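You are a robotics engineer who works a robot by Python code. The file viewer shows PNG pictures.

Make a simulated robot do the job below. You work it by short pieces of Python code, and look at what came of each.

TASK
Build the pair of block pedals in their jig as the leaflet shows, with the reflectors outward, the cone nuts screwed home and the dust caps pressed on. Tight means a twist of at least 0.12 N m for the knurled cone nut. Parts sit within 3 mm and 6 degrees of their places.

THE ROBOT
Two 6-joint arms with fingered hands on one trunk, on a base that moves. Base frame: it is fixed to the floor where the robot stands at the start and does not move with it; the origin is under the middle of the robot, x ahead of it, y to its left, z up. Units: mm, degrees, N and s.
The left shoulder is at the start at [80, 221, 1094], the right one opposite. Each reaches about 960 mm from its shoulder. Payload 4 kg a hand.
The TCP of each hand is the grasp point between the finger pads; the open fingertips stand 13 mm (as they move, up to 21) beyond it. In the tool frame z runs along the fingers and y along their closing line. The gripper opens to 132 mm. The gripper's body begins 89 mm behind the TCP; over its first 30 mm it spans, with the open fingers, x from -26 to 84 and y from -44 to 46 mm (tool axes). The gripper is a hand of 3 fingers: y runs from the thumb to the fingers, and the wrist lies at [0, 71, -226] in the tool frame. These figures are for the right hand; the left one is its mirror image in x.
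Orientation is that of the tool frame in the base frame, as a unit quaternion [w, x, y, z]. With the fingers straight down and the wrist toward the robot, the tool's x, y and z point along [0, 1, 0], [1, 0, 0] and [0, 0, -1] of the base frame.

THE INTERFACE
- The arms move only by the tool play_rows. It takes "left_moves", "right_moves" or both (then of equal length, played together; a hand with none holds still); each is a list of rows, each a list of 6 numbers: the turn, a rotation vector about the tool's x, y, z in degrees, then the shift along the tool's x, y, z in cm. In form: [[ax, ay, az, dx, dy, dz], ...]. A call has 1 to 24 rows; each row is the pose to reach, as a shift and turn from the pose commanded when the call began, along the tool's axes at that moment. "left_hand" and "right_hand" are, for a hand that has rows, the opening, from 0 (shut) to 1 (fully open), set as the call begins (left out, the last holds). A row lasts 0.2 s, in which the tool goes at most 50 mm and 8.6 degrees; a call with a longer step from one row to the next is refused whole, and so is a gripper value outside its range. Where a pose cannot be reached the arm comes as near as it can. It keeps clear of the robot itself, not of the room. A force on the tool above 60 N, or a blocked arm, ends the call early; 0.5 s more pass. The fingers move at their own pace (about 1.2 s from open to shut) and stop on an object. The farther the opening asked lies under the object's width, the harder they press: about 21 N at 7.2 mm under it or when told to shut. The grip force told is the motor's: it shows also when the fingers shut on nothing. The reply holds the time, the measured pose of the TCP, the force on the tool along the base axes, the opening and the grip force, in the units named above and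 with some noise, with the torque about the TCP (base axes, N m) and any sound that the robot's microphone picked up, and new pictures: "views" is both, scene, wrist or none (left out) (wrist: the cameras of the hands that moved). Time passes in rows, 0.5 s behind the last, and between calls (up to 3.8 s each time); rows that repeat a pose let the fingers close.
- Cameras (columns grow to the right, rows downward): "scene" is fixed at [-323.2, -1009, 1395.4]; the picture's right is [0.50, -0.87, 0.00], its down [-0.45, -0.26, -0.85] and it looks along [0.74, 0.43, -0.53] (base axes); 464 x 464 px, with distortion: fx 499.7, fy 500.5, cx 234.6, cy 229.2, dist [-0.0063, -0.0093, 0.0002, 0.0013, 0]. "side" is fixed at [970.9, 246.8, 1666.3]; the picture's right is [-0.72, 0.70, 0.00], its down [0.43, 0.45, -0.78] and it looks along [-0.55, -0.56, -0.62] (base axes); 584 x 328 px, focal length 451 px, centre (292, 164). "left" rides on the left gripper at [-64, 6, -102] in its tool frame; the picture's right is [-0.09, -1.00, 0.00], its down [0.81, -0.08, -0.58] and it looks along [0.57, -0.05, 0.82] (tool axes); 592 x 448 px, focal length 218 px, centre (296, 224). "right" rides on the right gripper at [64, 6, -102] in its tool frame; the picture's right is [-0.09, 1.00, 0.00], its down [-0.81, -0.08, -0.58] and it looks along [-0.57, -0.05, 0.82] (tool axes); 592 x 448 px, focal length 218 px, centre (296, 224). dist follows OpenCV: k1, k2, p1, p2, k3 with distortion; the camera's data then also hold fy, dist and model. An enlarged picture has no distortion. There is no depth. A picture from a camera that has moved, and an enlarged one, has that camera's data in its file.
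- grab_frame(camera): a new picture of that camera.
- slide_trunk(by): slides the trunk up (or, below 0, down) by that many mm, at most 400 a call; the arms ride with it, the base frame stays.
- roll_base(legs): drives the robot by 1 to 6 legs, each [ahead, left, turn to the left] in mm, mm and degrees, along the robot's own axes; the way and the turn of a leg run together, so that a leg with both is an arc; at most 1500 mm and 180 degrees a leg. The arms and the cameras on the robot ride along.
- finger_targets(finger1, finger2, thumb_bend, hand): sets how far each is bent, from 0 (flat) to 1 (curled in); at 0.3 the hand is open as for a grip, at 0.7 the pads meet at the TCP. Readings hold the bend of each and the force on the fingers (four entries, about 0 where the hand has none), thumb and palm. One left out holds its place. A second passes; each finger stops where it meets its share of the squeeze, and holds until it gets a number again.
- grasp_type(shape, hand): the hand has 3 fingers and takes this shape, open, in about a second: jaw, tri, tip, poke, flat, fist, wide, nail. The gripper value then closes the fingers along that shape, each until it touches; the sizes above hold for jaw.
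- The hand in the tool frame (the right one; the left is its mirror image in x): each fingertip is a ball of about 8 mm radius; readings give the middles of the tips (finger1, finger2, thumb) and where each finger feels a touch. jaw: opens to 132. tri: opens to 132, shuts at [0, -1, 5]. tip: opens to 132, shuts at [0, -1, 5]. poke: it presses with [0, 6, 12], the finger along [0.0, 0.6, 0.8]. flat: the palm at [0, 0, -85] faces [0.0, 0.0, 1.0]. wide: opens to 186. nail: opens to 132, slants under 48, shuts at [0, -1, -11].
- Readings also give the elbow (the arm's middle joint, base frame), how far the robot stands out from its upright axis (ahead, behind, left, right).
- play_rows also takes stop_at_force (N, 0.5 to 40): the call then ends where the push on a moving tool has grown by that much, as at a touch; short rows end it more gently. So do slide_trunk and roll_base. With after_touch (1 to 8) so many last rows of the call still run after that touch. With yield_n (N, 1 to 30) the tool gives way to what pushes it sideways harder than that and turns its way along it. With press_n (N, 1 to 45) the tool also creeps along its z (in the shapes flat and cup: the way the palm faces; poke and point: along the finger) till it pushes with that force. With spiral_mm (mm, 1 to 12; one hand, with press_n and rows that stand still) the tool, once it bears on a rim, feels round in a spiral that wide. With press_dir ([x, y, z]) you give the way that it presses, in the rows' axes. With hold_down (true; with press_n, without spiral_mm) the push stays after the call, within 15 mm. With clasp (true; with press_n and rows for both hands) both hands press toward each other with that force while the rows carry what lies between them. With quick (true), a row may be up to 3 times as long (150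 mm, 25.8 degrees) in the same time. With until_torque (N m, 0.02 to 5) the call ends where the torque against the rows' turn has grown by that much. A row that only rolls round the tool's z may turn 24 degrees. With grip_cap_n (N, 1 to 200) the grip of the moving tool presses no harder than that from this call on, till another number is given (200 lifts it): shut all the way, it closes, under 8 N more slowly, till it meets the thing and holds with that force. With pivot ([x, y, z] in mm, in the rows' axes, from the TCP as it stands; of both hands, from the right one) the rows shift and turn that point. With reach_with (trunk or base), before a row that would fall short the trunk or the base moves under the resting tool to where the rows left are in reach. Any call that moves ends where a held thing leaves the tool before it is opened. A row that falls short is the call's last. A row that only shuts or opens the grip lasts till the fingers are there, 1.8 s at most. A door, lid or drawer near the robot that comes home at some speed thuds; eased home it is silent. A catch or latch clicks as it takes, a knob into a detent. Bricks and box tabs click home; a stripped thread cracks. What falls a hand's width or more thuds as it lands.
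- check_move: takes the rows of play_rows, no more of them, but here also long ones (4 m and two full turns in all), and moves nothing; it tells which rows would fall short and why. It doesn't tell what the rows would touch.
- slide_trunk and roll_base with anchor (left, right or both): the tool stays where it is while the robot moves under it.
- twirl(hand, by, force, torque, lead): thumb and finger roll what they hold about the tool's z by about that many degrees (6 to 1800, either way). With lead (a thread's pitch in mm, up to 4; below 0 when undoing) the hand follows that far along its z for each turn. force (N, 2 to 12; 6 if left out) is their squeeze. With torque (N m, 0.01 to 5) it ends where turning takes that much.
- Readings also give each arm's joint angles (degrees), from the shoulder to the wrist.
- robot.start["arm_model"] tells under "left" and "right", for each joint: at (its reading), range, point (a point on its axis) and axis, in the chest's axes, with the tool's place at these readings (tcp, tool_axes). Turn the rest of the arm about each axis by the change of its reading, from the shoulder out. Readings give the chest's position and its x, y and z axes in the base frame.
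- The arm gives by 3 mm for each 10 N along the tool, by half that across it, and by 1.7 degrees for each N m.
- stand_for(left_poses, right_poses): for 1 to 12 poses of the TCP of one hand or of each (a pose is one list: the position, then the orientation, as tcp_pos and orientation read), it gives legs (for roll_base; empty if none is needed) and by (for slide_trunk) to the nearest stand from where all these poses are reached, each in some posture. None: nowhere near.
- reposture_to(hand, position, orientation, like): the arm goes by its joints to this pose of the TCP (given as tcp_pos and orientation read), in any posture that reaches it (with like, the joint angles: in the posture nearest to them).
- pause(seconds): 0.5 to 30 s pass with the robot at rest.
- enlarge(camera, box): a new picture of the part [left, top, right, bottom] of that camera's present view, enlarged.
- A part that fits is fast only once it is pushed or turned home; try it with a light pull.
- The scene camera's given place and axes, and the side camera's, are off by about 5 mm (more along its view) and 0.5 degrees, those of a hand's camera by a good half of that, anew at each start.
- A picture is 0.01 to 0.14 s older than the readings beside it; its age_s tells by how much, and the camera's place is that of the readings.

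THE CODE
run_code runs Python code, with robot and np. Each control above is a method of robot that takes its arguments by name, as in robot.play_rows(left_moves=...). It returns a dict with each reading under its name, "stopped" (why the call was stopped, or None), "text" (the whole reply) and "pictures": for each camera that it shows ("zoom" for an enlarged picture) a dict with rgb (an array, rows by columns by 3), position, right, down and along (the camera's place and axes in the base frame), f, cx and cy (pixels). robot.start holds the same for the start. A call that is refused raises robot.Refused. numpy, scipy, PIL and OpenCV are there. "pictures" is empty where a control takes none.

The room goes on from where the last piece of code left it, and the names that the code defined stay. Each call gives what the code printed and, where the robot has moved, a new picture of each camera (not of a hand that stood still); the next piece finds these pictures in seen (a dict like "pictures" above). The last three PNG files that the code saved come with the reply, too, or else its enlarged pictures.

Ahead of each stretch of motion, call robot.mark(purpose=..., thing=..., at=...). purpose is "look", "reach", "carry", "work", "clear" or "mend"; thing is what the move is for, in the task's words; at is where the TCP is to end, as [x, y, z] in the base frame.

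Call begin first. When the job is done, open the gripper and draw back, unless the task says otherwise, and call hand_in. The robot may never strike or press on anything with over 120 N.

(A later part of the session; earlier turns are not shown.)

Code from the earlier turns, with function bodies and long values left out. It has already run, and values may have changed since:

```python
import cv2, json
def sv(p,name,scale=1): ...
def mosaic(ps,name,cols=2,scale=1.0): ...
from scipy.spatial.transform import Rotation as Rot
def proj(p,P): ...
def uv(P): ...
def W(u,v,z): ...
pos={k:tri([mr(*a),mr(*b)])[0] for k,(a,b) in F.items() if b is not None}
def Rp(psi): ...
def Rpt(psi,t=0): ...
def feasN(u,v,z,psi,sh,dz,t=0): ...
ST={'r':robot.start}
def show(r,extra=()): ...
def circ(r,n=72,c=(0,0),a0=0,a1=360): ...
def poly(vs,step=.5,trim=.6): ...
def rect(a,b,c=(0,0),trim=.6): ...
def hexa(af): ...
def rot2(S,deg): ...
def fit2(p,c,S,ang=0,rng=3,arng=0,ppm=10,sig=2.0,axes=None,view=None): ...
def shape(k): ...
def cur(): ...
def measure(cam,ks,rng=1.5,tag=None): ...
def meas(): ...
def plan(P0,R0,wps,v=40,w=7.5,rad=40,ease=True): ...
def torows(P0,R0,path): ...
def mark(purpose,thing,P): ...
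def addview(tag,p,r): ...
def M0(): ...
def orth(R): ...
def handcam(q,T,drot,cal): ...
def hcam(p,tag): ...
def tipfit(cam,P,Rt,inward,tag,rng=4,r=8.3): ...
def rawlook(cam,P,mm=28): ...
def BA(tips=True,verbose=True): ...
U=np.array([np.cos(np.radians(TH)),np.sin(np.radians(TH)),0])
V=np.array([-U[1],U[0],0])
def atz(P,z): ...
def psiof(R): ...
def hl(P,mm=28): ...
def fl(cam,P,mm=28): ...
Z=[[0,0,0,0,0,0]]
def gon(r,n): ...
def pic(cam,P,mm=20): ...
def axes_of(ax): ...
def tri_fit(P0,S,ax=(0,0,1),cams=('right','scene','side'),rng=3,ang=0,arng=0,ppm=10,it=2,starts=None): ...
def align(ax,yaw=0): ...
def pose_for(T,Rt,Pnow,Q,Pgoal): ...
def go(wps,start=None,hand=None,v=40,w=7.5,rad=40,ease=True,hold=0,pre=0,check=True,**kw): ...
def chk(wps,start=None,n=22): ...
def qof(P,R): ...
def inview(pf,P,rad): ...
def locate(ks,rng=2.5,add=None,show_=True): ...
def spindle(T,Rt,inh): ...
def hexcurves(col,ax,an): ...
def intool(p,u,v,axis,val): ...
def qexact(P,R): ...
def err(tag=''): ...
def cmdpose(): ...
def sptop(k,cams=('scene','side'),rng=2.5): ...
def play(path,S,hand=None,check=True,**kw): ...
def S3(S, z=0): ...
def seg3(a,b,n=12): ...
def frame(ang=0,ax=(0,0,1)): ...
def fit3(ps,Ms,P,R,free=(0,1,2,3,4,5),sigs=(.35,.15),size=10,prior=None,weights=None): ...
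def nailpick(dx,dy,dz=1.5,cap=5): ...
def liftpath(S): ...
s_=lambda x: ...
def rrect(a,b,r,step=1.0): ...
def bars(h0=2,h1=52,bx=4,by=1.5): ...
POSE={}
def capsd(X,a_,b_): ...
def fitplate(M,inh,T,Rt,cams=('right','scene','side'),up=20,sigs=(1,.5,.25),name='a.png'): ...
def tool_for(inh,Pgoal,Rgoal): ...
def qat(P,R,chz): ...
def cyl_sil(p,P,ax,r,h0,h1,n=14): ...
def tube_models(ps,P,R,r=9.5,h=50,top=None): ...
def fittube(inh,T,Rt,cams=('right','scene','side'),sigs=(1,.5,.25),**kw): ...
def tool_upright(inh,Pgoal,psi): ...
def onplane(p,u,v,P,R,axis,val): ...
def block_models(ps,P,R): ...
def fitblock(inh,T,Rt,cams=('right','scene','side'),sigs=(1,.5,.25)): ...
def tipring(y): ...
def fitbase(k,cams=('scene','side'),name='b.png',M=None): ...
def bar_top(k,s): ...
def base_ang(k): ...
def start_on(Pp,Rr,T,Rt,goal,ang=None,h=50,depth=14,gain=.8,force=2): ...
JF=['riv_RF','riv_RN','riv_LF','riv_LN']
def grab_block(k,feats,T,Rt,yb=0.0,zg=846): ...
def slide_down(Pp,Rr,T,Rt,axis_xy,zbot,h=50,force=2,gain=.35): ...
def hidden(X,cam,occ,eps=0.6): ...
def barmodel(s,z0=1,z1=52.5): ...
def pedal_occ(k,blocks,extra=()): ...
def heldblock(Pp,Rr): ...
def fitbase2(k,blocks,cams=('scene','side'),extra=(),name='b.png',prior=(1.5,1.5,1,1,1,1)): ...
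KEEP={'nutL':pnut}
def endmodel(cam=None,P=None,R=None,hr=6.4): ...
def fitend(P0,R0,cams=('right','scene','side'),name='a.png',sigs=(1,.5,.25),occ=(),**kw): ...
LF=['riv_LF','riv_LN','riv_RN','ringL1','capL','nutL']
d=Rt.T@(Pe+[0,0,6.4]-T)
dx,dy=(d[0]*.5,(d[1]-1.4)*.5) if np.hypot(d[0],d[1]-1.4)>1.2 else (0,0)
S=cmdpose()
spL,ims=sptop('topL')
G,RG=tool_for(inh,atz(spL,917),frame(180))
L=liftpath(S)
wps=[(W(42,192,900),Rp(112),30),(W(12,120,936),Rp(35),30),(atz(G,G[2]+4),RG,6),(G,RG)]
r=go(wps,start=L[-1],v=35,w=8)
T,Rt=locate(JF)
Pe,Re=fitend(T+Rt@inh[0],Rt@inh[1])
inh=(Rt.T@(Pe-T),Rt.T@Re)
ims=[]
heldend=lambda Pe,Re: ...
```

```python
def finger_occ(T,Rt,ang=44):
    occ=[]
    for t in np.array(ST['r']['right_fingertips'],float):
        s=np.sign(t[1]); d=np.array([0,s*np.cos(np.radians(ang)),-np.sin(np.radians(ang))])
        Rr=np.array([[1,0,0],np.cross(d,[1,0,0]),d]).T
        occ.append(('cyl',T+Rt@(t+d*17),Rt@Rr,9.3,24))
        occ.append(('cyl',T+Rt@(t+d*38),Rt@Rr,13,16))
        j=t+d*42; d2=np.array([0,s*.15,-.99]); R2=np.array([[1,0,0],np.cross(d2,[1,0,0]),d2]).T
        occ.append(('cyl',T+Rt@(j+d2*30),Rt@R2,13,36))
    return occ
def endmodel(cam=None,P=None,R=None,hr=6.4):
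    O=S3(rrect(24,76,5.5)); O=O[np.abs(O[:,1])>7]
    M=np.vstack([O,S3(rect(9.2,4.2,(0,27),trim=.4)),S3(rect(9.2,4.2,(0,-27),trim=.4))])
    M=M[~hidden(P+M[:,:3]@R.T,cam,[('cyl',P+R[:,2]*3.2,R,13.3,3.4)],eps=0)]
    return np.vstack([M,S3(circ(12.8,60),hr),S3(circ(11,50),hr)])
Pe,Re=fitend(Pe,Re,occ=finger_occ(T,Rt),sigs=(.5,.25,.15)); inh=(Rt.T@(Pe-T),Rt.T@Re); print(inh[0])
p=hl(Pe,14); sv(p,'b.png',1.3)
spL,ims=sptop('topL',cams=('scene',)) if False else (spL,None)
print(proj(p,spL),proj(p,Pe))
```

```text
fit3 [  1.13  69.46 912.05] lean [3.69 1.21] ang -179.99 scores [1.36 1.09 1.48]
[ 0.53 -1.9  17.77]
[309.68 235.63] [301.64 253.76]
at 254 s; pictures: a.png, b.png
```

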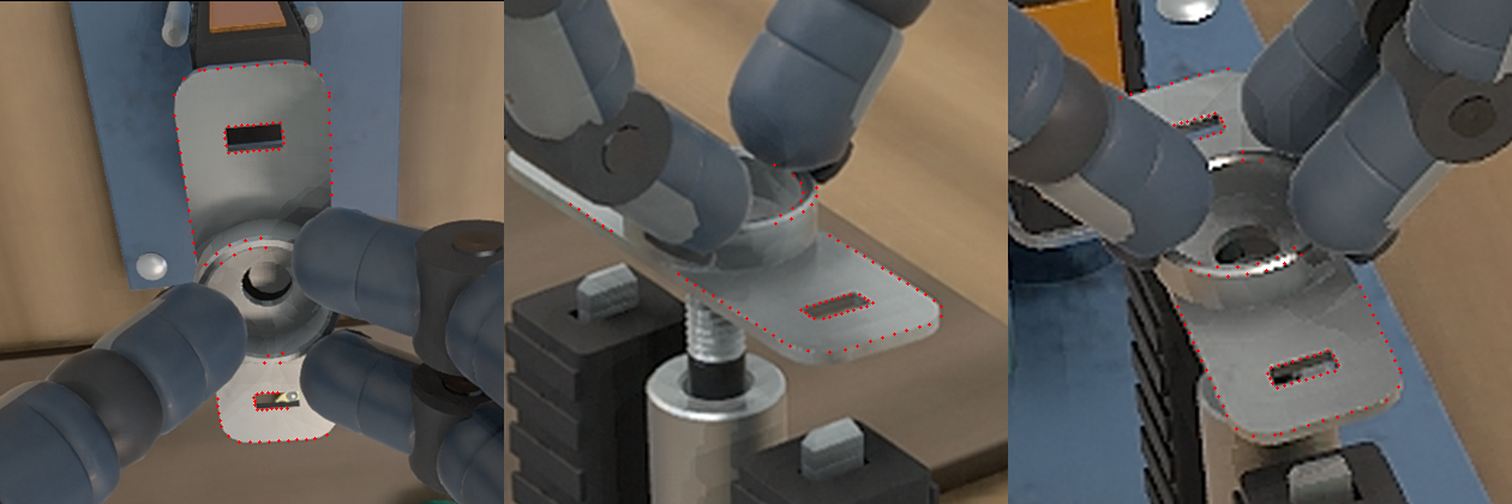

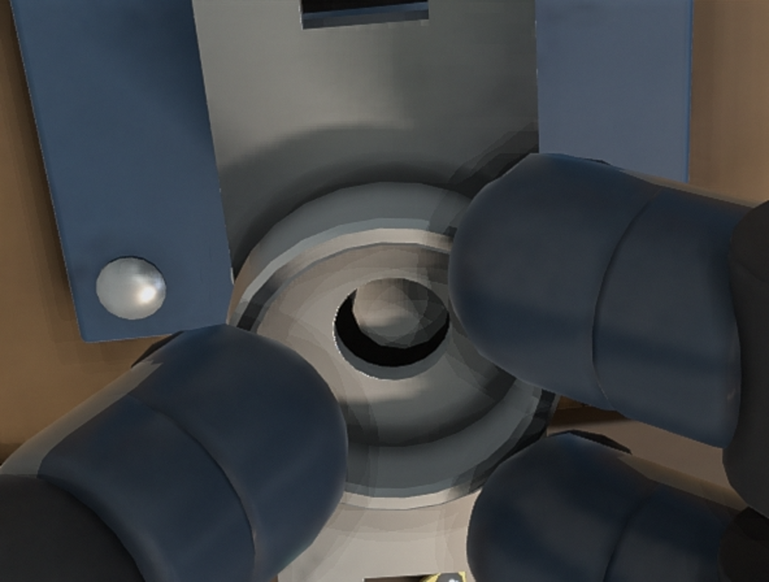

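```python
def level_to(Pp,Rr,T,Rt,goal,ang=None,h=2,dz=-.5,gain=.75):
    bot=Pp-h*Rr[:,2]; yaw=0
    if ang is not None:
        Q0=align(Rr[:,2])@Rr; yaw=(ang-np.degrees(np.arctan2(Q0[:,0]@V,Q0[:,0]@U))+180)%360-180
    Q=align(Rr[:,2],yaw)
    if np.degrees(Rot.from_matrix(Q).magnitude())<0.7: Q=np.eye(3)
    return pose_for(T,Rt,bot,Q,bot+atz(goal-bot,0)*gain+[0,0,dz])
G,R=level_to(Pe,Re,T,Rt,spL,180,dz=-.6)
r=play(plan(T,Rt,[(G,R)],v=1.5,w=1.4,ease=False),(T,Rt),stop_at_force=2)
T,Rt=locate(JF+['capL','nutL'])
Pe,Re=fitend(T+Rt@inh[0],Rt@inh[1],occ=finger_occ(T,Rt),sigs=(.7,.3,.15)); inh=(Rt.T@(Pe-T),Rt.T@Re); print(inh[0])
```

```text
t 255.5 stop None | uvz [ -2.18  68.29 931.3 ] psi 0.78 tilt uv [0.09 1.18] | F [-0.74 -0.31 -1.1 ] T [0.0, -0.01, 0.01]
   gap 13.4 grip 9.8 tips [[11.4, 11.2, 3.7], [-11.9, 11.0, 4.1], [-0.2, -14.0, 2.6]] ff [3.6, 3.6, 0.0, 0.0, 5.1, 0.0] q [44.7, -15.8, 0.0, 103.6, 19.7, -52.0, 150.3] chest z 1578.3
   > right_touch: [[6.8, 8.9, 13.3], [-6.5, 9.6, 12.7], [-0.2, -14.7, 13.0]]
   > right joints allow a turn about the tool's z of: [10.0, -100.0]
located [ -1.9   68.82 930.46] psi 0.80 tilt [0.04 1.09] corr [-0.03  0.27 -0.59] res {'riv_LF': 0.16, 'capL': 0.06, 'nutL': 0.09}
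  fit3 [  0.11  68.97 912.04] lean [ 0.49 -0.36] ang -179.93 scores [1.46 1.02 1.33]
[ 0.22 -1.99 18.42]
at 255 s; pictures: scene, right, side, a.png
```

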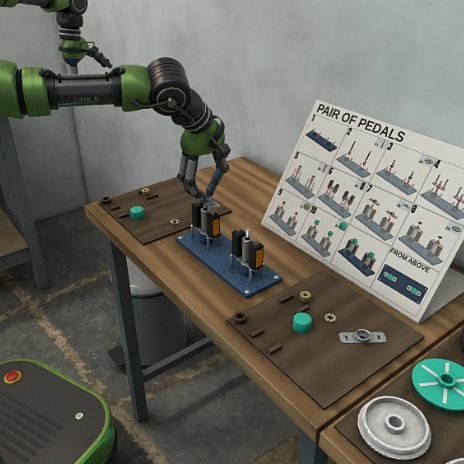

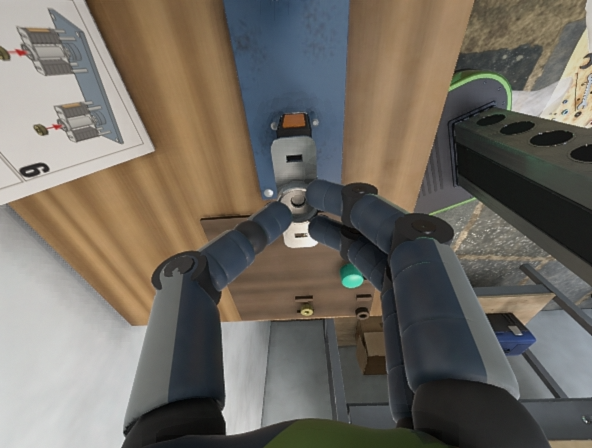

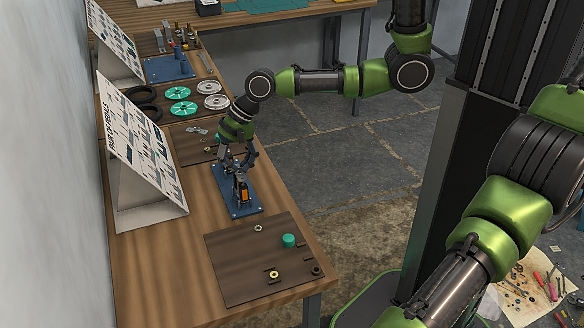

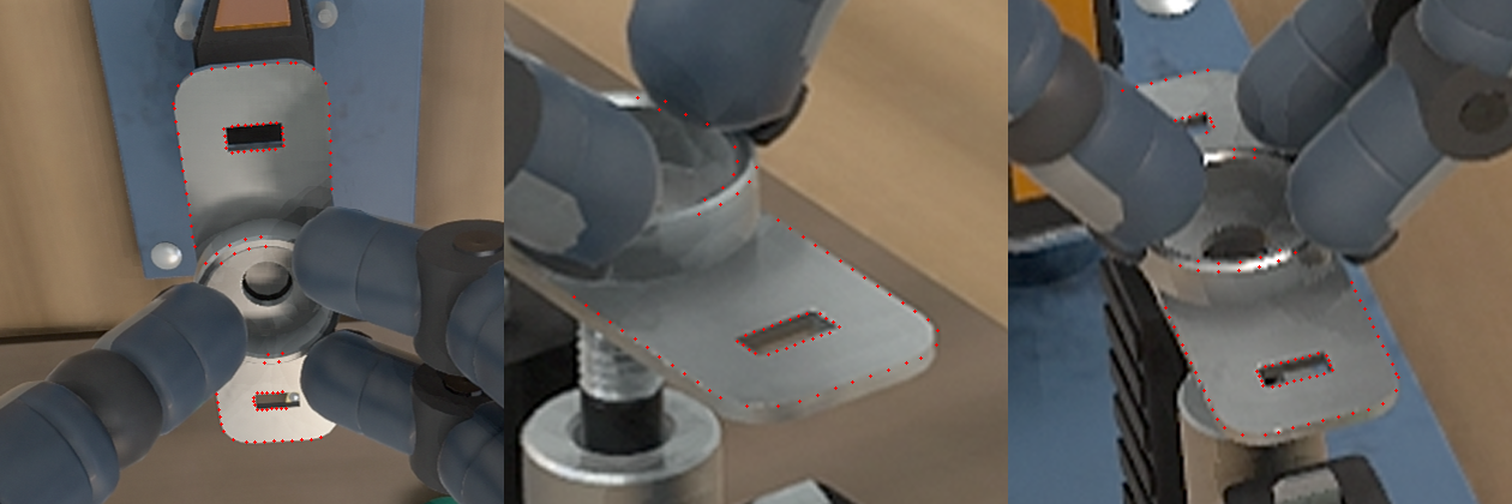

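```python
d=atz(spL-Pe,0)*.8
G1=T+d+[0,0,-1]
path=plan(T,Rt,[(G1,Rt)],v=.7,ease=False)+plan(G1,Rt,[(G1+[0,0,-11],Rt)],v=2.2,ease=False)
r=play(path,(T,Rt),stop_at_force=2)
T,Rt=locate(JF+['capL','nutL'])
Pe,Re=fitend(T+Rt@inh[0],Rt@inh[1],occ=finger_occ(T,Rt),sigs=(.7,.3,.15)); inh=(Rt.T@(Pe-T),Rt.T@Re); print(inh[0])
```

```text
t 257.3 stop None | uvz [ -0.36  71.21 919.2 ] psi 0.62 tilt uv [-0.01  1.24] | F [-0.1  0.5 -0.6] T [-0.03, 0.0, 0.04]
   gap 13.4 grip 9.9 tips [[11.4, 11.2, 3.7], [-11.9, 11.0, 4.1], [-0.2, -14.0, 2.6]] ff [3.6, 3.7, 0.0, 0.0, 5.3, 0.1] q [44.3, -15.5, 0.0, 101.4, 20.0, -50.0, 149.9] chest z 1578.3
   > right_touch: [[6.6, 9.0, 12.5], [-7.3, 9.4, 13.6], [-0.7, -15.0, 13.2]]
   > right joints allow a turn about the tool's z of: [10.0, -110.0]
located [ -1.26  70.75 918.66] psi 0.78 tilt [0.03 1.09] corr [-1.1   0.09 -0.55] res {'riv_LF': 0.23, 'capL': 0.05, 'nutL': 0.09}
  fit3 [  0.69  70.98 900.09] lean [ 0.67 -0.58] ang -179.84 scores [1.55 1.01 1.33]
[ 0.16 -1.93 18.57]
at 257 s; pictures: scene, right, side, a.png
```

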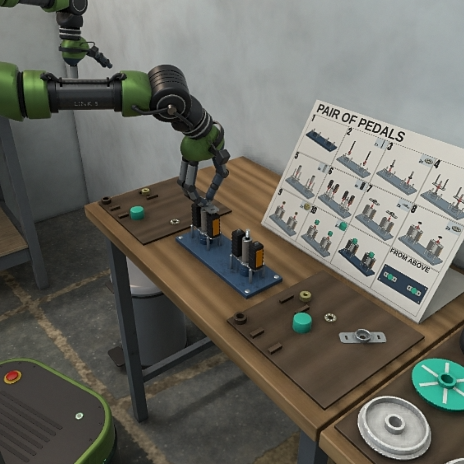

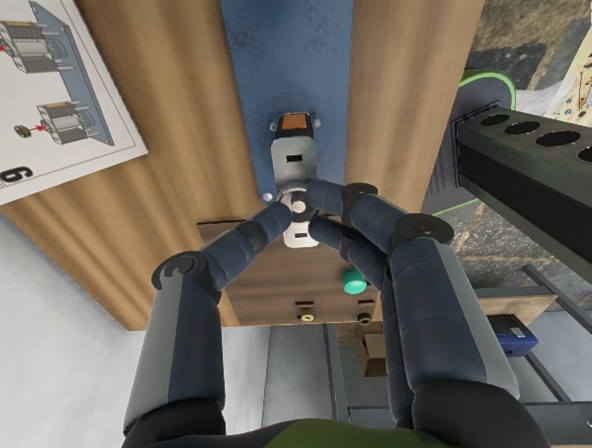

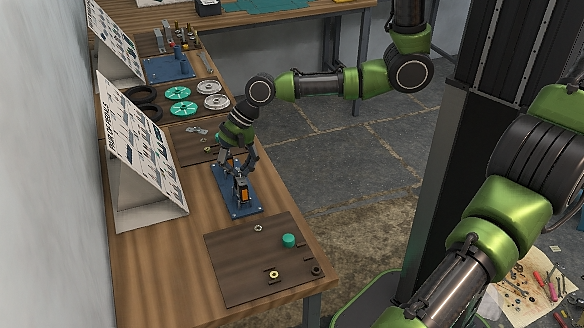

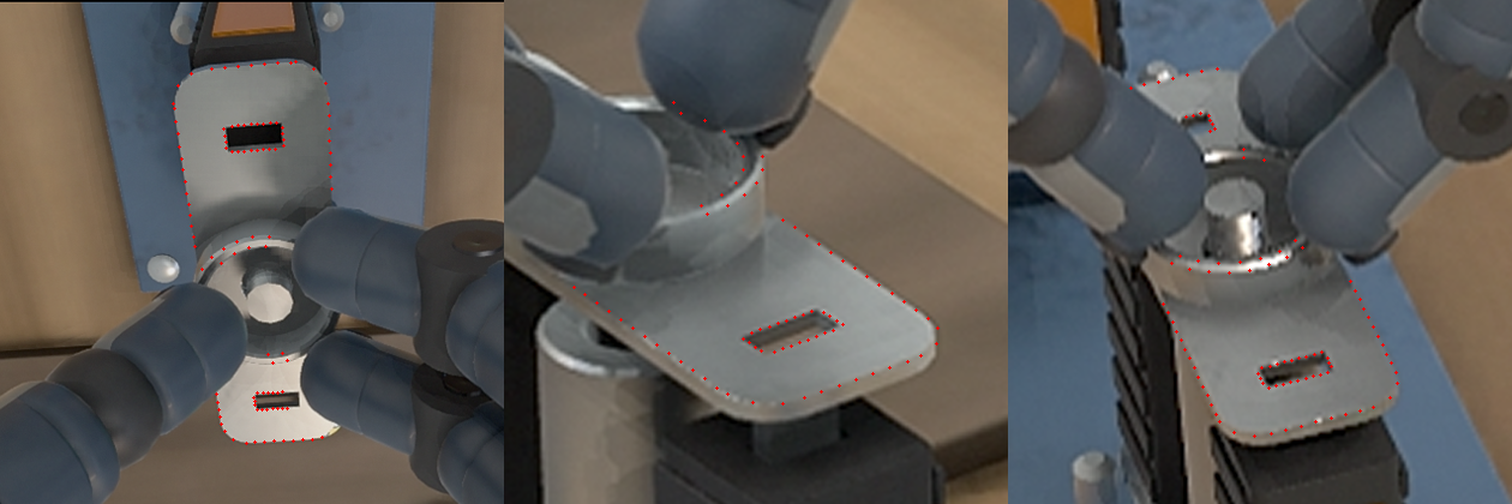

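```python
def pedalmodel(cam,P,R,occ):
    M=[S3(rrect(24,76,5.5))]
    for s in(-1,1):
        M+= [barmodel(s,50.6,54),S3(rect(6,1.2,(0,27*s),trim=.1),56)]
    M=np.vstack(M); return M[~hidden(P+M[:,:3]@R.T,cam,occ)]
ims=[]
for s in (-1,1):
    for c in ('scene','side'):
        P=W(0.2,69.7+27*s,894.5); p=pic(c,P,12); a=proj(p,P); ppm=p['f']/((P-p['position'])@p['along']); k=420/(26*ppm)
        im=cv2.warpAffine((255*(np.asarray(p['rgb'])/255.)**.6).astype(np.uint8),np.array([[k,0,210-k*a[0]],[0,k,210-k*a[1]]]),(420,420),flags=cv2.INTER_CUBIC)
        M=np.vstack([S3(rect(6,1.2,trim=.1)),S3(rect(8,3,trim=.1),-2),S3(rect(8,3,trim=.1),-6)])
        for q in (proj(p,P+M[:,:3]@frame(0).T)-a)*k+210: cv2.circle(im,(int(q[0]),int(q[1])),1,(255,0,0),-1)
        ims.append(im)
mosaic(ims,'a.png',4)
P,ims,_=tri_fit(atz(Pe,907.7),circ(3.97,36),cams=('right','side'),rng=1.5); mosaic(ims,'b.png',2)
```

```text
fit [  0.18  70.22 907.82] miss [0.1 0.1] ang [0.0, 0.0] score [1.32, 0.79]
at 257 s; pictures: a.png, b.png
```

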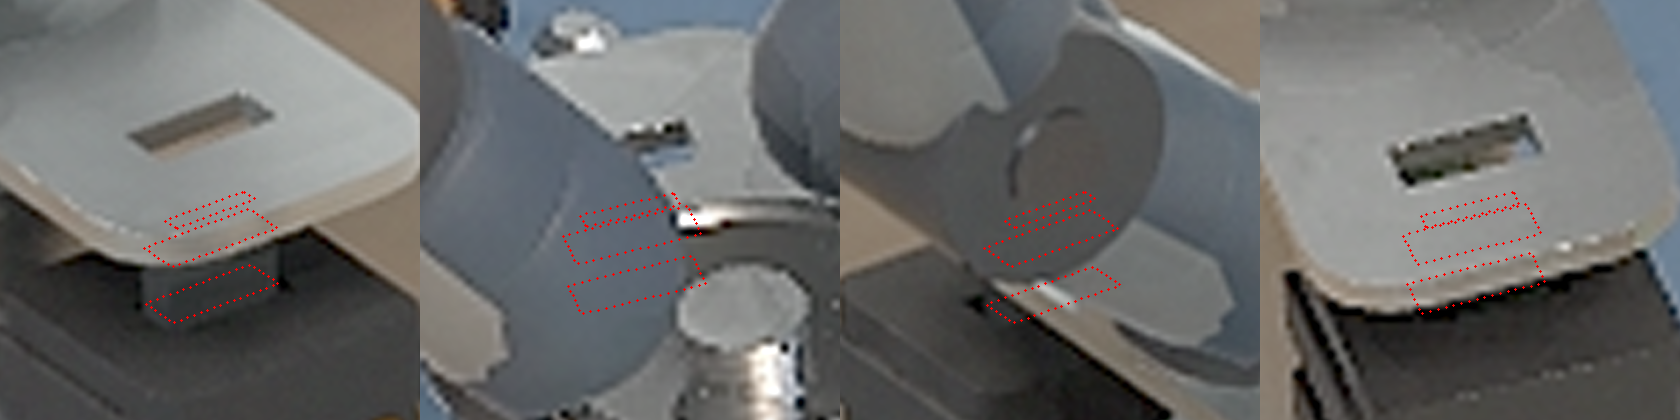

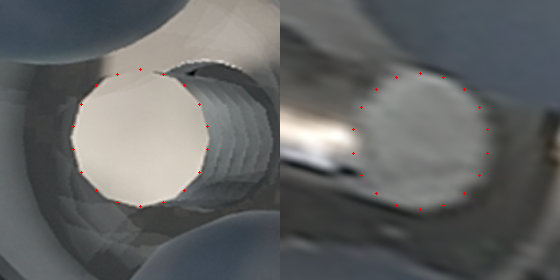

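```python
G1=T+U*(-.2)+V*(-.55)+[0,0,-1.5]
path=plan(T,Rt,[(G1,Rt)],v=.9,ease=False)+plan(G1,Rt,[(G1+[0,0,-7.6],Rt)],v=1.6,ease=False)
r=play(path,(T,Rt),stop_at_force=2)
T,Rt=locate(JF+['capL','nutL'])
Pe,Re=fitend(T+Rt@inh[0],Rt@inh[1],occ=finger_occ(T,Rt),sigs=(.7,.3,.15)); inh=(Rt.T@(Pe-T),Rt.T@Re); print(inh[0])
```

```text
t 259.0 stop None | uvz [ -1.19  70.33 911.  ] psi 0.78 tilt uv [-0.01  1.24] | F [ 0.63  0.05 -0.2 ] T [-0.05, 0.0, 0.0]
   gap 13.4 grip 10.3 tips [[11.4, 11.2, 3.7], [-11.9, 11.0, 4.1], [-0.2, -14.0, 2.6]] ff [3.6, 3.5, 0.1, 0.1, 5.4, 0.0] q [44.5, -15.3, 0.0, 99.7, 20.6, -48.7, 148.9] chest z 1578.3
   > right_touch: [[6.9, 8.8, 12.6], [-6.2, 8.8, 13.0], [0.7, -14.6, 13.5]]
   > right joints allow a turn about the tool's z of: [10.0, -110.0]
located [ -2.    69.99 909.51] psi 0.80 tilt [-0.02  1.1 ] corr [-1.16  0.04 -1.08] res {'riv_LF': 0.18, 'capL': 0.06, 'nutL': 0.08}
  fit3 [ -0.06  70.17 890.27] lean [-3.6 -1.6] ang -179.84 scores [1.22 0.98 0.99]
[ 0.22 -1.95 19.24]
at 259 s; pictures: scene, right, side, a.png
```

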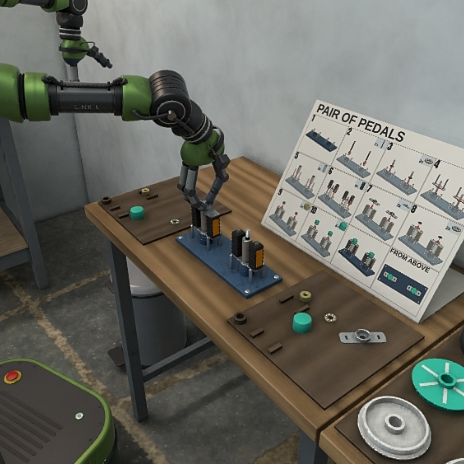

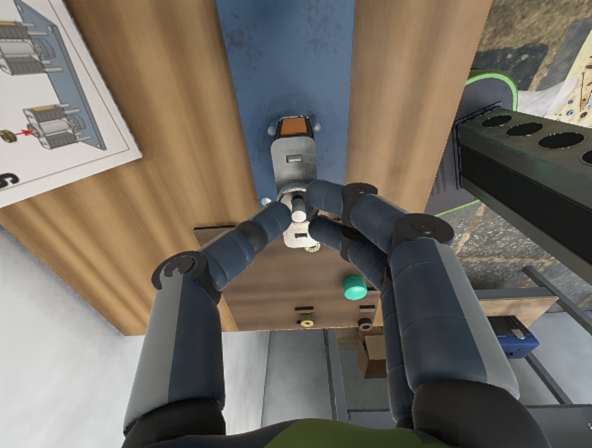

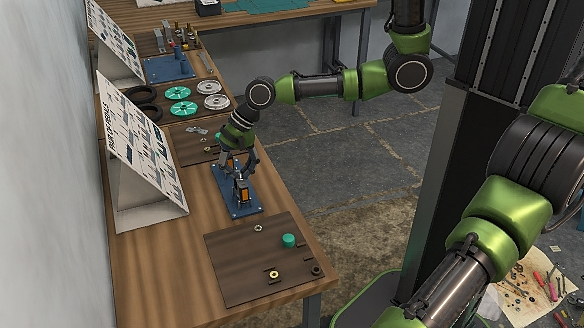

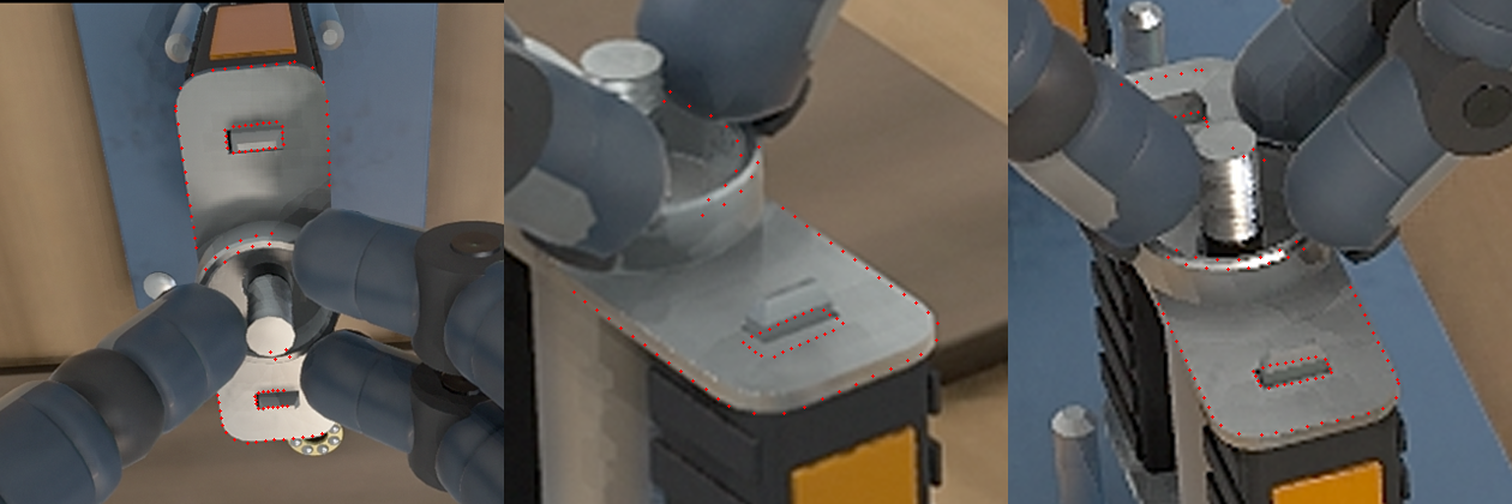

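```python
Pr=POSE['endR'][0]
tests={'endR pick':(atz(Pr,823),Rpt(53.8,1)),'endR hov':(atz(Pr,865),Rpt(53.8,1)),'R jig0':(W(0,-70,935),Rp(0)),'R jig0 lo':(W(0,-70,895),Rp(0)),'R jig40':(W(0,-70,920),Rp(40)),'R jig90':(W(0,-70,915),Rp(90)),'R jig-20':(W(0,-70,915),Rp(-20)),
'ringR':(atz(pos['ringR1'],807),Rp(40)),'ringL':(atz(pos['ringL1'],807),Rp(50)),'L jig0':(W(0,70,915),Rp(0)),'L jig50':(W(0,70,920),Rp(50)),'L jig90':(W(0,70,915),Rp(90)),'L jig120':(W(0,70,915),Rp(120)),
'nutL':(atz(pos['nutL'],823),Rp(90)),'nutR':(atz(pos['nutR'],823),Rp(30)),'capL':(atz(pos['capL'],826),Rp(80)),'capR':(atz(pos['capR'],826),Rp(20)),'now':(W(0,70,945),Rp(0)),'mid':(W(0,-70,945),Rp(20))}
for k,(P,R) in tests.items():
    print('%-10s'%k,[ (c,)+qat(P,R,c) for c in (1330,1400,1470,1578)])
print(robot.start['arm_model']['right'] if False else [j['range'] for j in robot.start['arm_model']['right']['joints']] if 'joints' in robot.start['arm_model']['right'] else robot.start['arm_model']['right'])
print(ST['r']['left_tcp_pos'],ST['r']['chest position'])
```

```text
endR pick  [(1330, [81, 46, 42, 36, -103, 71], 0.0), (1400, [81, 55, 12, 35, -85, 59], 4.6), (1470, [81, 50, 12, 36, -75, 54], 30.0), (1578, [80, 42, 12, 39, -61, 46], 80.1)]
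endR hov   [(1330, [81, 45, 51, 38, -109, 76], 0.0), (1400, [81, 48, 33, 36, -97, 67], 0.0), (1470, [81, 53, 12, 36, -81, 57], 14.2), (1578, [81, 45, 12, 38, -67, 49], 58.9)]
R jig0     [(1330, [65, 5, 127, 26, -99, 149], 0.0), (1400, [65, -1, 120, 26, -88, 144], 0.0), (1470, [65, -4, 111, 26, -77, 138], 0.0), (1578, [65, -5, 94, 30, -61, 129], 0.0)]
R jig0 lo  [(1330, [65, 1, 123, 26, -93, 146], 0.0), (1400, [65, -3, 115, 26, -82, 141], 0.0), (1470, [65, -5, 106, 27, -71, 135], 0.0), (1578, [65, -4, 86, 32, -56, 125], 0.0)]
R jig40    [(1330, [69, 9, 118, 45, -115, 119], 2.1), (1400, [69, 5, 111, 42, -107, 110], 0.0), (1470, [69, 2, 102, 40, -98, 102], 0.0), (1578, [69, 2, 84, 40, -85, 91], 0.0)]
R jig90    [(1330, [64, 1, 119, 40, -115, 76], 98.9), (1400, [64, 2, 108, 36, -115, 69], 70.3), (1470, [65, 6, 95, 33, -115, 62], 39.3), (1578, [66, 12, 71, 30, -110, 50], 0.0)]
R jig-20   [(1330, [62, 1, 127, 12, -90, 165], 0.0), (1400, [62, -4, 120, 12, -78, 162], 0.0), (1470, [62, -6, 111, 13, -66, 160], 0.0), (1578, [62, -6, 92, 16, -49, 154], 0.0)]
ringR      [(1330, [79, 30, 68, 40, -100, 90], 0.0), (1400, [79, 31, 54, 39, -91, 82], 0.0), (1470, [79, 38, 29, 41, -77, 70], 0.0), (1578, [79, 38, 12, 47, -56, 55], 48.6)]
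ringL      [(1330, [31, -15, 124, 33, -86, 126], 0.0), (1400, [31, -16, 113, 34, -76, 120], 0.0), (1470, [31, -15, 100, 36, -66, 113], 0.0), (1578, [31, -10, 76, 44, -52, 99], 0.0)]
L jig0     [(1330, [43, -8, 137, 13, -91, 164], 0.0), (1400, [43, -13, 129, 13, -78, 161], 0.0), (1470, [43, -16, 119, 14, -66, 158], 0.0), (1578, [43, -15, 101, 18, -49, 152], 0.0)]
L jig50    [(1330, [51, -1, 131, 43, -113, 125], 0.0), (1400, [51, -6, 123, 40, -103, 116], 0.0), (1470, [51, -9, 114, 39, -94, 109], 0.0), (1578, [51, -9, 96, 40, -80, 97], 0.0)]
L jig90    [(1330, [48, -6, 129, 44, -115, 93], 66.4), (1400, [48, -5, 119, 41, -115, 86], 38.7), (1470, [49, -3, 107, 40, -115, 78], 10.1), (1578, [50, -1, 87, 36, -104, 66], 0.0)]
L jig120   [(1330, [42, -12, 132, 32, -115, 63], 117.7), (1400, [43, -10, 121, 30, -115, 58], 89.5), (1470, [44, -7, 108, 28, -115, 52], 59.9), (1578, [46, 2, 83, 25, -115, 42], 7.1)]
nutL       [(1330, [5, -3, 115, 38, -96, 118], 0.0), (1400, [5, -5, 105, 38, -87, 111], 0.0), (1470, [5, -5, 93, 39, -78, 103], 0.0), (1578, [5, 1, 69, 43, -63, 90], 0.0)]
nutR       [(1330, [75, 19, 87, 40, -98, 106], 0.0), (1400, [75, 18, 76, 39, -89, 99], 0.0), (1470, [75, 20, 62, 40, -79, 91], 0.0), (1578, [75, 37, 12, 50, -55, 65], 5.5)]
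capL       [(1330, [18, -18, 129, 39, -97, 115], 0.0), (1400, [18, -20, 119, 38, -88, 107], 0.0), (1470, [18, -19, 107, 39, -79, 100], 0.0), (1578, [18, -14, 84, 43, -65, 88], 0.0)]
capR       [(1330, [84, 19, 88, 40, -97, 108], 0.0), (1400, [84, 18, 77, 39, -88, 100], 0.0), (1470, [84, 20, 63, 40, -79, 92], 0.0), (1578, [84, 37, 12, 51, -54, 66], 3.0)]
now        [(1330, [43, -5, 140, 13, -97, 166], 0.0), (1400, [43, -12, 133, 13, -83, 162], 0.0), (1470, [43, -15, 124, 14, -71, 159], 0.0), (1578, [43, -16, 106, 16, -53, 154], 0.0)]
mid        [(1330, [68, 8, 124, 38, -109, 135], 0.0), (1400, [68, 3, 118, 36, -99, 128], 0.0), (1470, [68, -1, 110, 35, -90, 121], 0.0), (1578, [68, -2, 93, 37, -75, 110], 0.0)]
{'at': [30.79, 75.55, 0.0, 132.23, 21.32, 114.88, -15.17], 'range': [[-107.0, 107.0], [-66.0, 124.0], [0.0, 0.0], [2.0, 147.0], [-164.0, 164.0], [-115.0, 115.0], [-172.0, 172.0]], 'point': [[76.2, -220.0, 104.1], [76.5, -220.0, 0.5], [170.2, -275.8, -27.2], [396.8, -410.8, -55.1], [381.5, -401.8, 59.3], [287.7, -346.2, 264.8], [242.9, -346.3, 211.0]], 'axis': [[0.0032, -0.0007, -1.0], [-0.5118, -0.8591, -0.001], [0.0, 0.0, 0.0], [-0.5118, -0.8591, -0.001], [-0.4031, 0.2392, 0.8833], [-0.201, -0.9648, 0.1695], [-0.6403, -0.0015, -0.7681]], 'slides': [False, False, False, False, False, False, False], 'tcp': [217.7, -346.6, 38.9], 'tool_axes': [[0.0001, 1.0, -0.002], [1.0, -0.0001, 0.0032], [0.0032, -0.002, -1.0]]}
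[803.8, 144.3, 974.4] [78.6, -75.4, 1578.3]
at 259 s; pictures: none, as the robot has not moved
```

```python
s=robot.start
print(s['left_tcp_pos'],s['left_joint angles'],s['chest position'],s['right_tcp_pos'])
r=ST['r']; print(r['left_tcp_pos'],r['left_joint angles'],r['left_elbow'],r['left_orientation'],uv(r['left_tcp_pos']),r['trunk travel left'] if 'trunk travel left' in r else [k for k in r.keys()])
p=robot.grab_frame(camera='left')['pictures']['left']; sv(p,'a.png',1.5)
print(r['text'])
```

```text
[727.9, 220.4, 488.8] [0.0, 41.2, 0.0, 35.8, 0.0, -88.2, 0.0] [4.6, -0.8, 1093.0] [224.0, -348.4, 1130.1]
[803.8, 144.3, 974.4] [0.0, 41.0, 0.0, 36.2, 0.0, -88.6, 0.0] [429.3, 145.7, 1317.5] [0.175, 0.686, 0.684, 0.175] [100.8  822.33 974.4 ] ['stopped', 'text', 'time_s', 'left_tcp_pos', 'left_orientation', 'left_wrist_force', 'left_wrist_torque', 'left_finger_gap', 'left_grasp_force', 'left_shape', 'left_bend', 'left_finger forces', 'left_fingertips', 'left_joint angles', 'left_elbow', 'right_tcp_pos', 'right_orientation', 'right_wrist_force', 'right_wrist_torque', 'right_finger_gap', 'right_grasp_force', 'right_shape', 'right_bend', 'right_finger forces', 'right_fingertips', 'right_touch', 'right_joint angles', 'right_elbow', "right joints allow a turn about the tool's z of", 'trunk travel left (down, up)', 'robot x, y, heading', 'stands out', 'chest position', 'chest axes', 'pictures']
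time_s: 259.0
left_tcp_pos: [803.8, 144.3, 974.4]
left_orientation: [0.175, 0.686, 0.684, 0.175]
left_wrist_force: [0.1, -0.4, 0.1]
left_wrist_torque: [-0.04, -0.02, 0.01]
left_finger_gap: 131.8
left_grasp_force: 0.1
left_shape: jaw
left_bend: [0.3, 0.3, 0.3]
left_finger forces: [0.0, 0.1, 0.1, 0.0, 0.1, 0.1]
left_fingertips: [[-12.4, 74.9, 4.5], [12.0, 74.0, 4.0], [0.0, -74.5, 4.5]]
left_joint angles: [0.0, 41.0, 0.0, 36.2, 0.0, -88.6, 0.0]
left_elbow: [429.3, 145.7, 1317.5]
right_tcp_pos: [420.2, -510.5, 911.0]
right_orientation: [0.009, -0.56, 0.828, 0.006]
right_wrist_force: [0.6, -0.2, -0.2]
right_wrist_torque: [-0.05, 0.0, 0.0]
right_finger_gap: 13.4
right_grasp_force: 10.3
right_shape: jaw
right_bend: [0.69, 0.69, 0.65]
right_finger forces: [3.6, 3.5, 0.1, 0.1, 5.4, 0.0]
right_fingertips: [[11.4, 11.2, 3.7], [-11.9, 11.0, 4.1], [-0.2, -14.0, 2.6]]
right_touch: [[6.9, 8.8, 12.6], [-6.2, 8.8, 13.0], [0.7, -14.6, 13.5]]
right_joint angles: [44.5, -15.3, 0.0, 99.7, 20.6, -48.7, 148.9]
right_elbow: [110.6, -254.4, 1205.7]
right joints allow a turn about the tool's z of: [10.0, -110.0]
trunk travel left (down, up): [-833.0, 7.0]
robot x, y, heading: [74.7, -74.7, -0.2]
stands out: [807.0, 290.0, 292.0, 522.0]
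chest position: [78.6, -75.4, 1578.3]
chest axes: [[1.0, -0.0021, -0.0024], [0.0021, 1.0, 0.0003], [0.0024, -0.0003, 1.0]]
at 259 s; pictures: a.png
```

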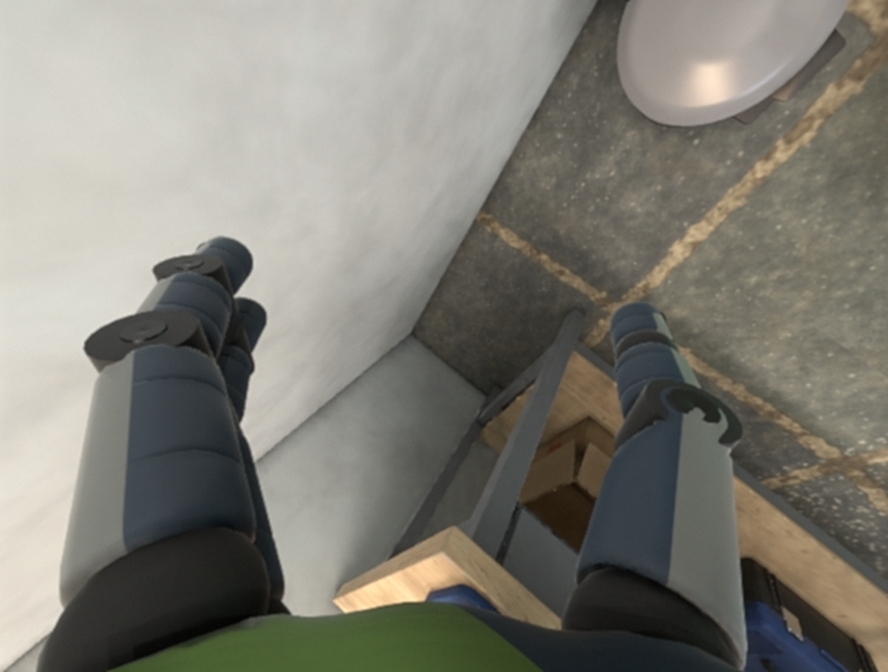

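```python
S=cmdpose()
wps=[(atz(S[0],945),S[1],18),(W(8,-70,945),Rp(20),40),(W(25,-200,930),Rp(35))]
print(chk(wps,S))
mark('clear','end plate',atz(S[0],945))
show(robot.play_rows(right_moves=Z*2,right_hand=0.27))
mark('reach','end plate',atz(Pr,823))
r=go(wps,start=S,v=42,w=8)
r=show(robot.slide_trunk(by=-213,anchor='right'))
Pe,Re=fitend(W(0,70,890.8),frame(0),cams=('scene','side'),sigs=(.6,.3,.15))
POSE['endL']=(Pe,Re)
```

```text
every row is in reach /8
t 260.2 stop None | uvz [ -1.63  70.36 910.6 ] psi 0.78 tilt uv [0.09 1.18] | F [-0.09 -0.04  0.5 ] T [-0.02, 0.04, -0.01]
   gap 35.9 grip 0.1 tips [[12.0, 26.1, 5.4], [-12.1, 26.4, 5.3], [-0.5, -27.3, 4.2]] ff [0.0, 0.0, 0.0, 0.0, 0.1, 0.1] q [44.6, -15.4, 0.0, 99.7, 20.7, -48.6, 148.8] chest z 1578.3
   > right_mean force: [0.09, -0.09, -0.1]
   > right joints allow a turn about the tool's z of: [10.0, -110.0]
t 262.7 stop None | uvz [  24.77 -198.17  931.1 ] psi 34.98 tilt uv [-0.03 -0.11] | F [-0.08 -0.58 -0.1 ] T [0.03, 0.0, -0.03]
   gap 35.9 grip 0.0 tips [[12.0, 26.1, 5.4], [-12.1, 26.4, 5.3], [-0.5, -27.3, 4.2]] ff [0.1, 0.1, 0.0, 0.0, 0.0, 0.0] q [76.6, 20.4, 0.0, 62.1, 40.5, -83.6, 85.6] chest z 1579.0
   > right joints allow a turn about the tool's z of: [70.0, -270.0]
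t 266.4 stop None | uvz [  24.66 -198.43  931.4 ] psi 34.98 tilt uv [-0.03 -0.11] | F [0.55 0.23 0.2 ] T [-0.01, -0.01, 0.01]
   gap 35.9 grip 0.1 tips [[12.0, 26.1, 5.4], [-12.1, 26.4, 5.3], [-0.5, -27.3, 4.2]] ff [0.0, 0.0, 0.0, 0.0, 0.0, 0.1] q [76.6, 22.5, 0.0, 94.7, 43.2, -109.8, 108.7] chest z 1366.8
  fit3 [  0.15  70.12 890.67] lean [-0.01  0.03] ang -0.08 scores [1.43 1.56]
at 266 s; pictures: scene, right, left, side, a.png
```

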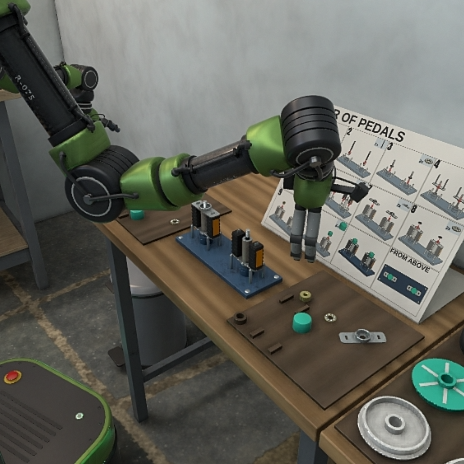

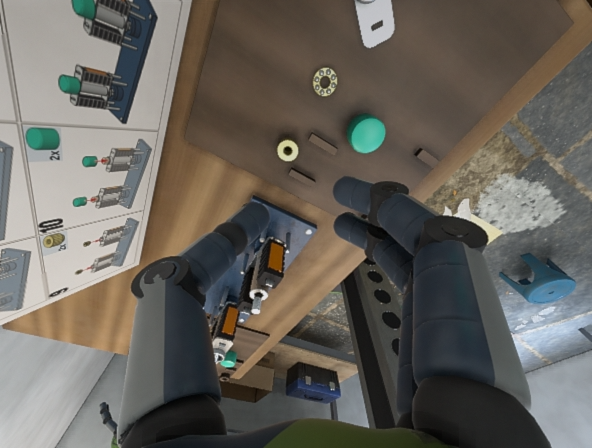

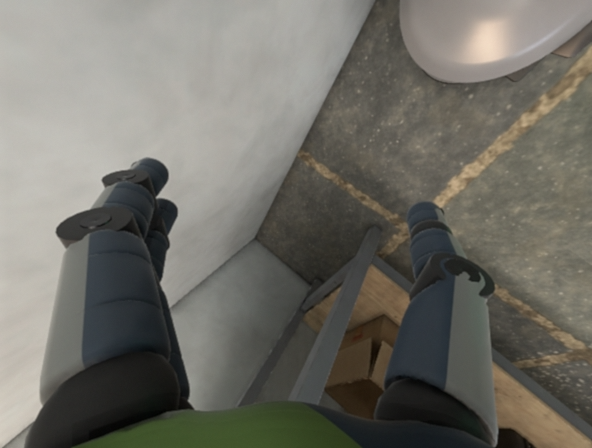

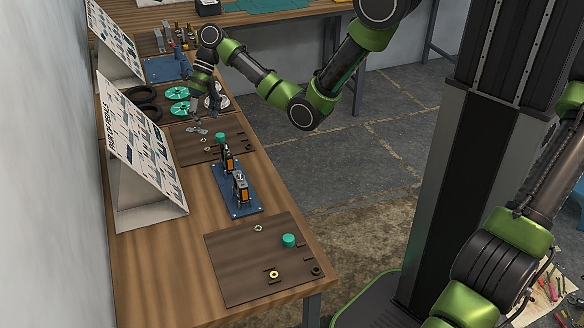

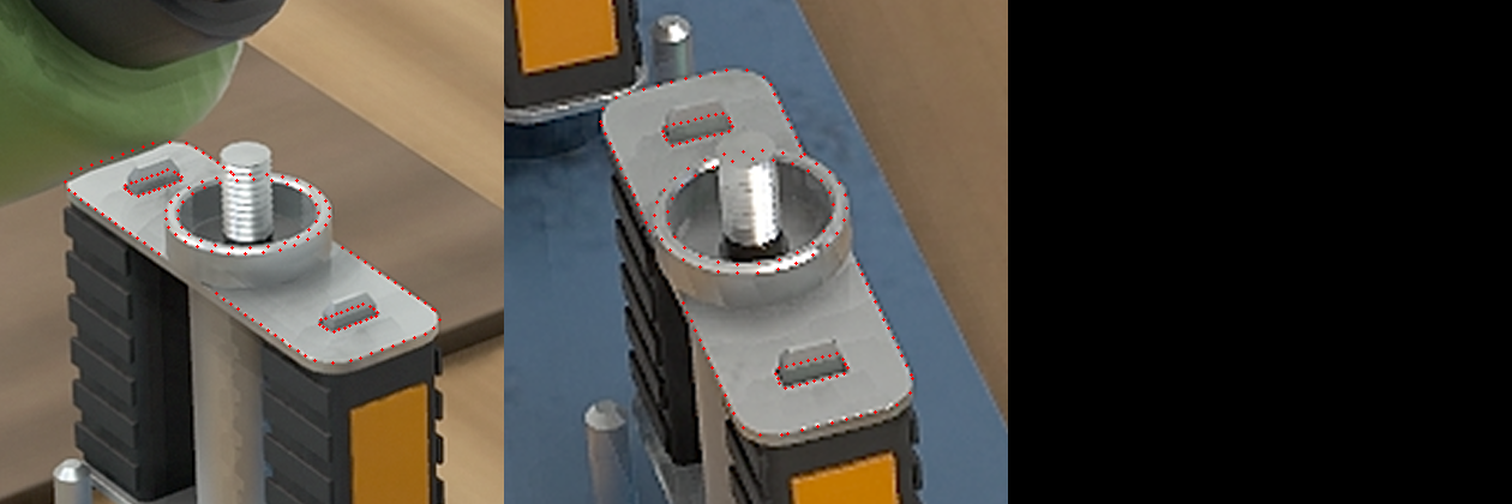

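```python
RF=['riv_RF','riv_RN','ringR1','capR','nutR']
T,Rt=locate(RF)
KEEP['nutR']=hl(pos['nutR'],45); sv(KEEP['nutR'],'c.png',1.4)
def tipmodel(cam,P,R):
    M=[]
    for s in(-1,1):
        c=(0,27*s); t=np.vstack([S3(rect(6,1.2,c,trim=.1),0),S3(rect(8,3,c,trim=.1),-1.8)]+[seg3((x,27*s+y,-2),(x,27*s+y,-5.5),5) for x in(-4,4) for y in(-1.5,1.5)])
        t=t[~hidden(P+t[:,:3]@R.T,cam,[('box',P+R@[0,27*s,-4],R,(3.9,1.4,2.4))],eps=0)]; M.append(t)
    return np.vstack(M)
def fittips(P0,ang=0,cams=('scene','side'),name='b.png'):
    R0=frame(ang); pp=[pic(c,P0,36) for c in cams]
    Pp,Rr,im=fit3(pp,[tipmodel(p['position'],P0,R0) for p in pp],P0,R0,free=(0,1,5),sigs=(.5,.25,.15),size=27); mosaic(im,name,3,1.2); return Pp,Rr
tipsR=fittips(W(0.4,-69.3,894.5),-1.5)
spR,ims=sptop('topR')
S=cmdpose()
Pr,Rr_=POSE['endR']; RH=Rpt(53.8,1); H=atz(Pr-RH@[0,.5,5],848)
wps=[(atz(H,872),RH,15),(H,RH)]
r=go(wps,start=S,v=36,w=8)
T,Rt=locate(RF)
Pe,Re=fitend(Pr,Rr_,free=(0,1,2,5),occ=finger_occ(T,Rt))
print('cup rim in tool',Rt.T@(Pe+[0,0,6.4]-T))
```

```text
located [  25.03 -198.26  930.95] psi 35.08 tilt [ 0.04 -0.16] corr [ 0.35 -0.1  -0.51] res {'ringR1': 0.14, 'capR': 0.11, 'nutR': 0.07}
  fit3 [  0.28 -69.11 894.5 ] lean [0. 0.] ang -0.66 scores [1.35 1.19]
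  fit [  0.1  -69.9  907.76] miss [0.02 0.02] ang [0.0, 0.0] score [0.54, 0.75]
t 268.6 stop None | uvz [  40.46 -324.9   848.4 ] psi 53.98 tilt uv [-0.76 -0.6 ] | F [0.28 0.12 0.5 ] T [0.0, 0.0, -0.02]
   gap 35.9 grip 0.1 tips [[12.0, 26.1, 5.4], [-12.1, 26.4, 5.3], [-0.5, -27.3, 4.2]] ff [0.0, 0.0, 0.1, 0.0, 0.1, 0.0] q [81.5, 46.6, 0.0, 39.6, 36.4, -101.3, 69.6] chest z 1366.9
   > right joints allow a turn about the tool's z of: [100.0, -20.0]
located [  40.47 -324.86  848.24] psi 53.85 tilt [-0.66 -0.53] corr [-0.44 -0.04  0.15] res {'capR': 0.04}
  fit3 [  42.39 -324.41  807.83] lean [0. 0.] ang 53.66 scores [1.99 2.36 2.1 ]
cup rim in tool [ 1.42 -1.99 33.98]
at 269 s; pictures: scene, right, side, c.png, b.png, a.png
```

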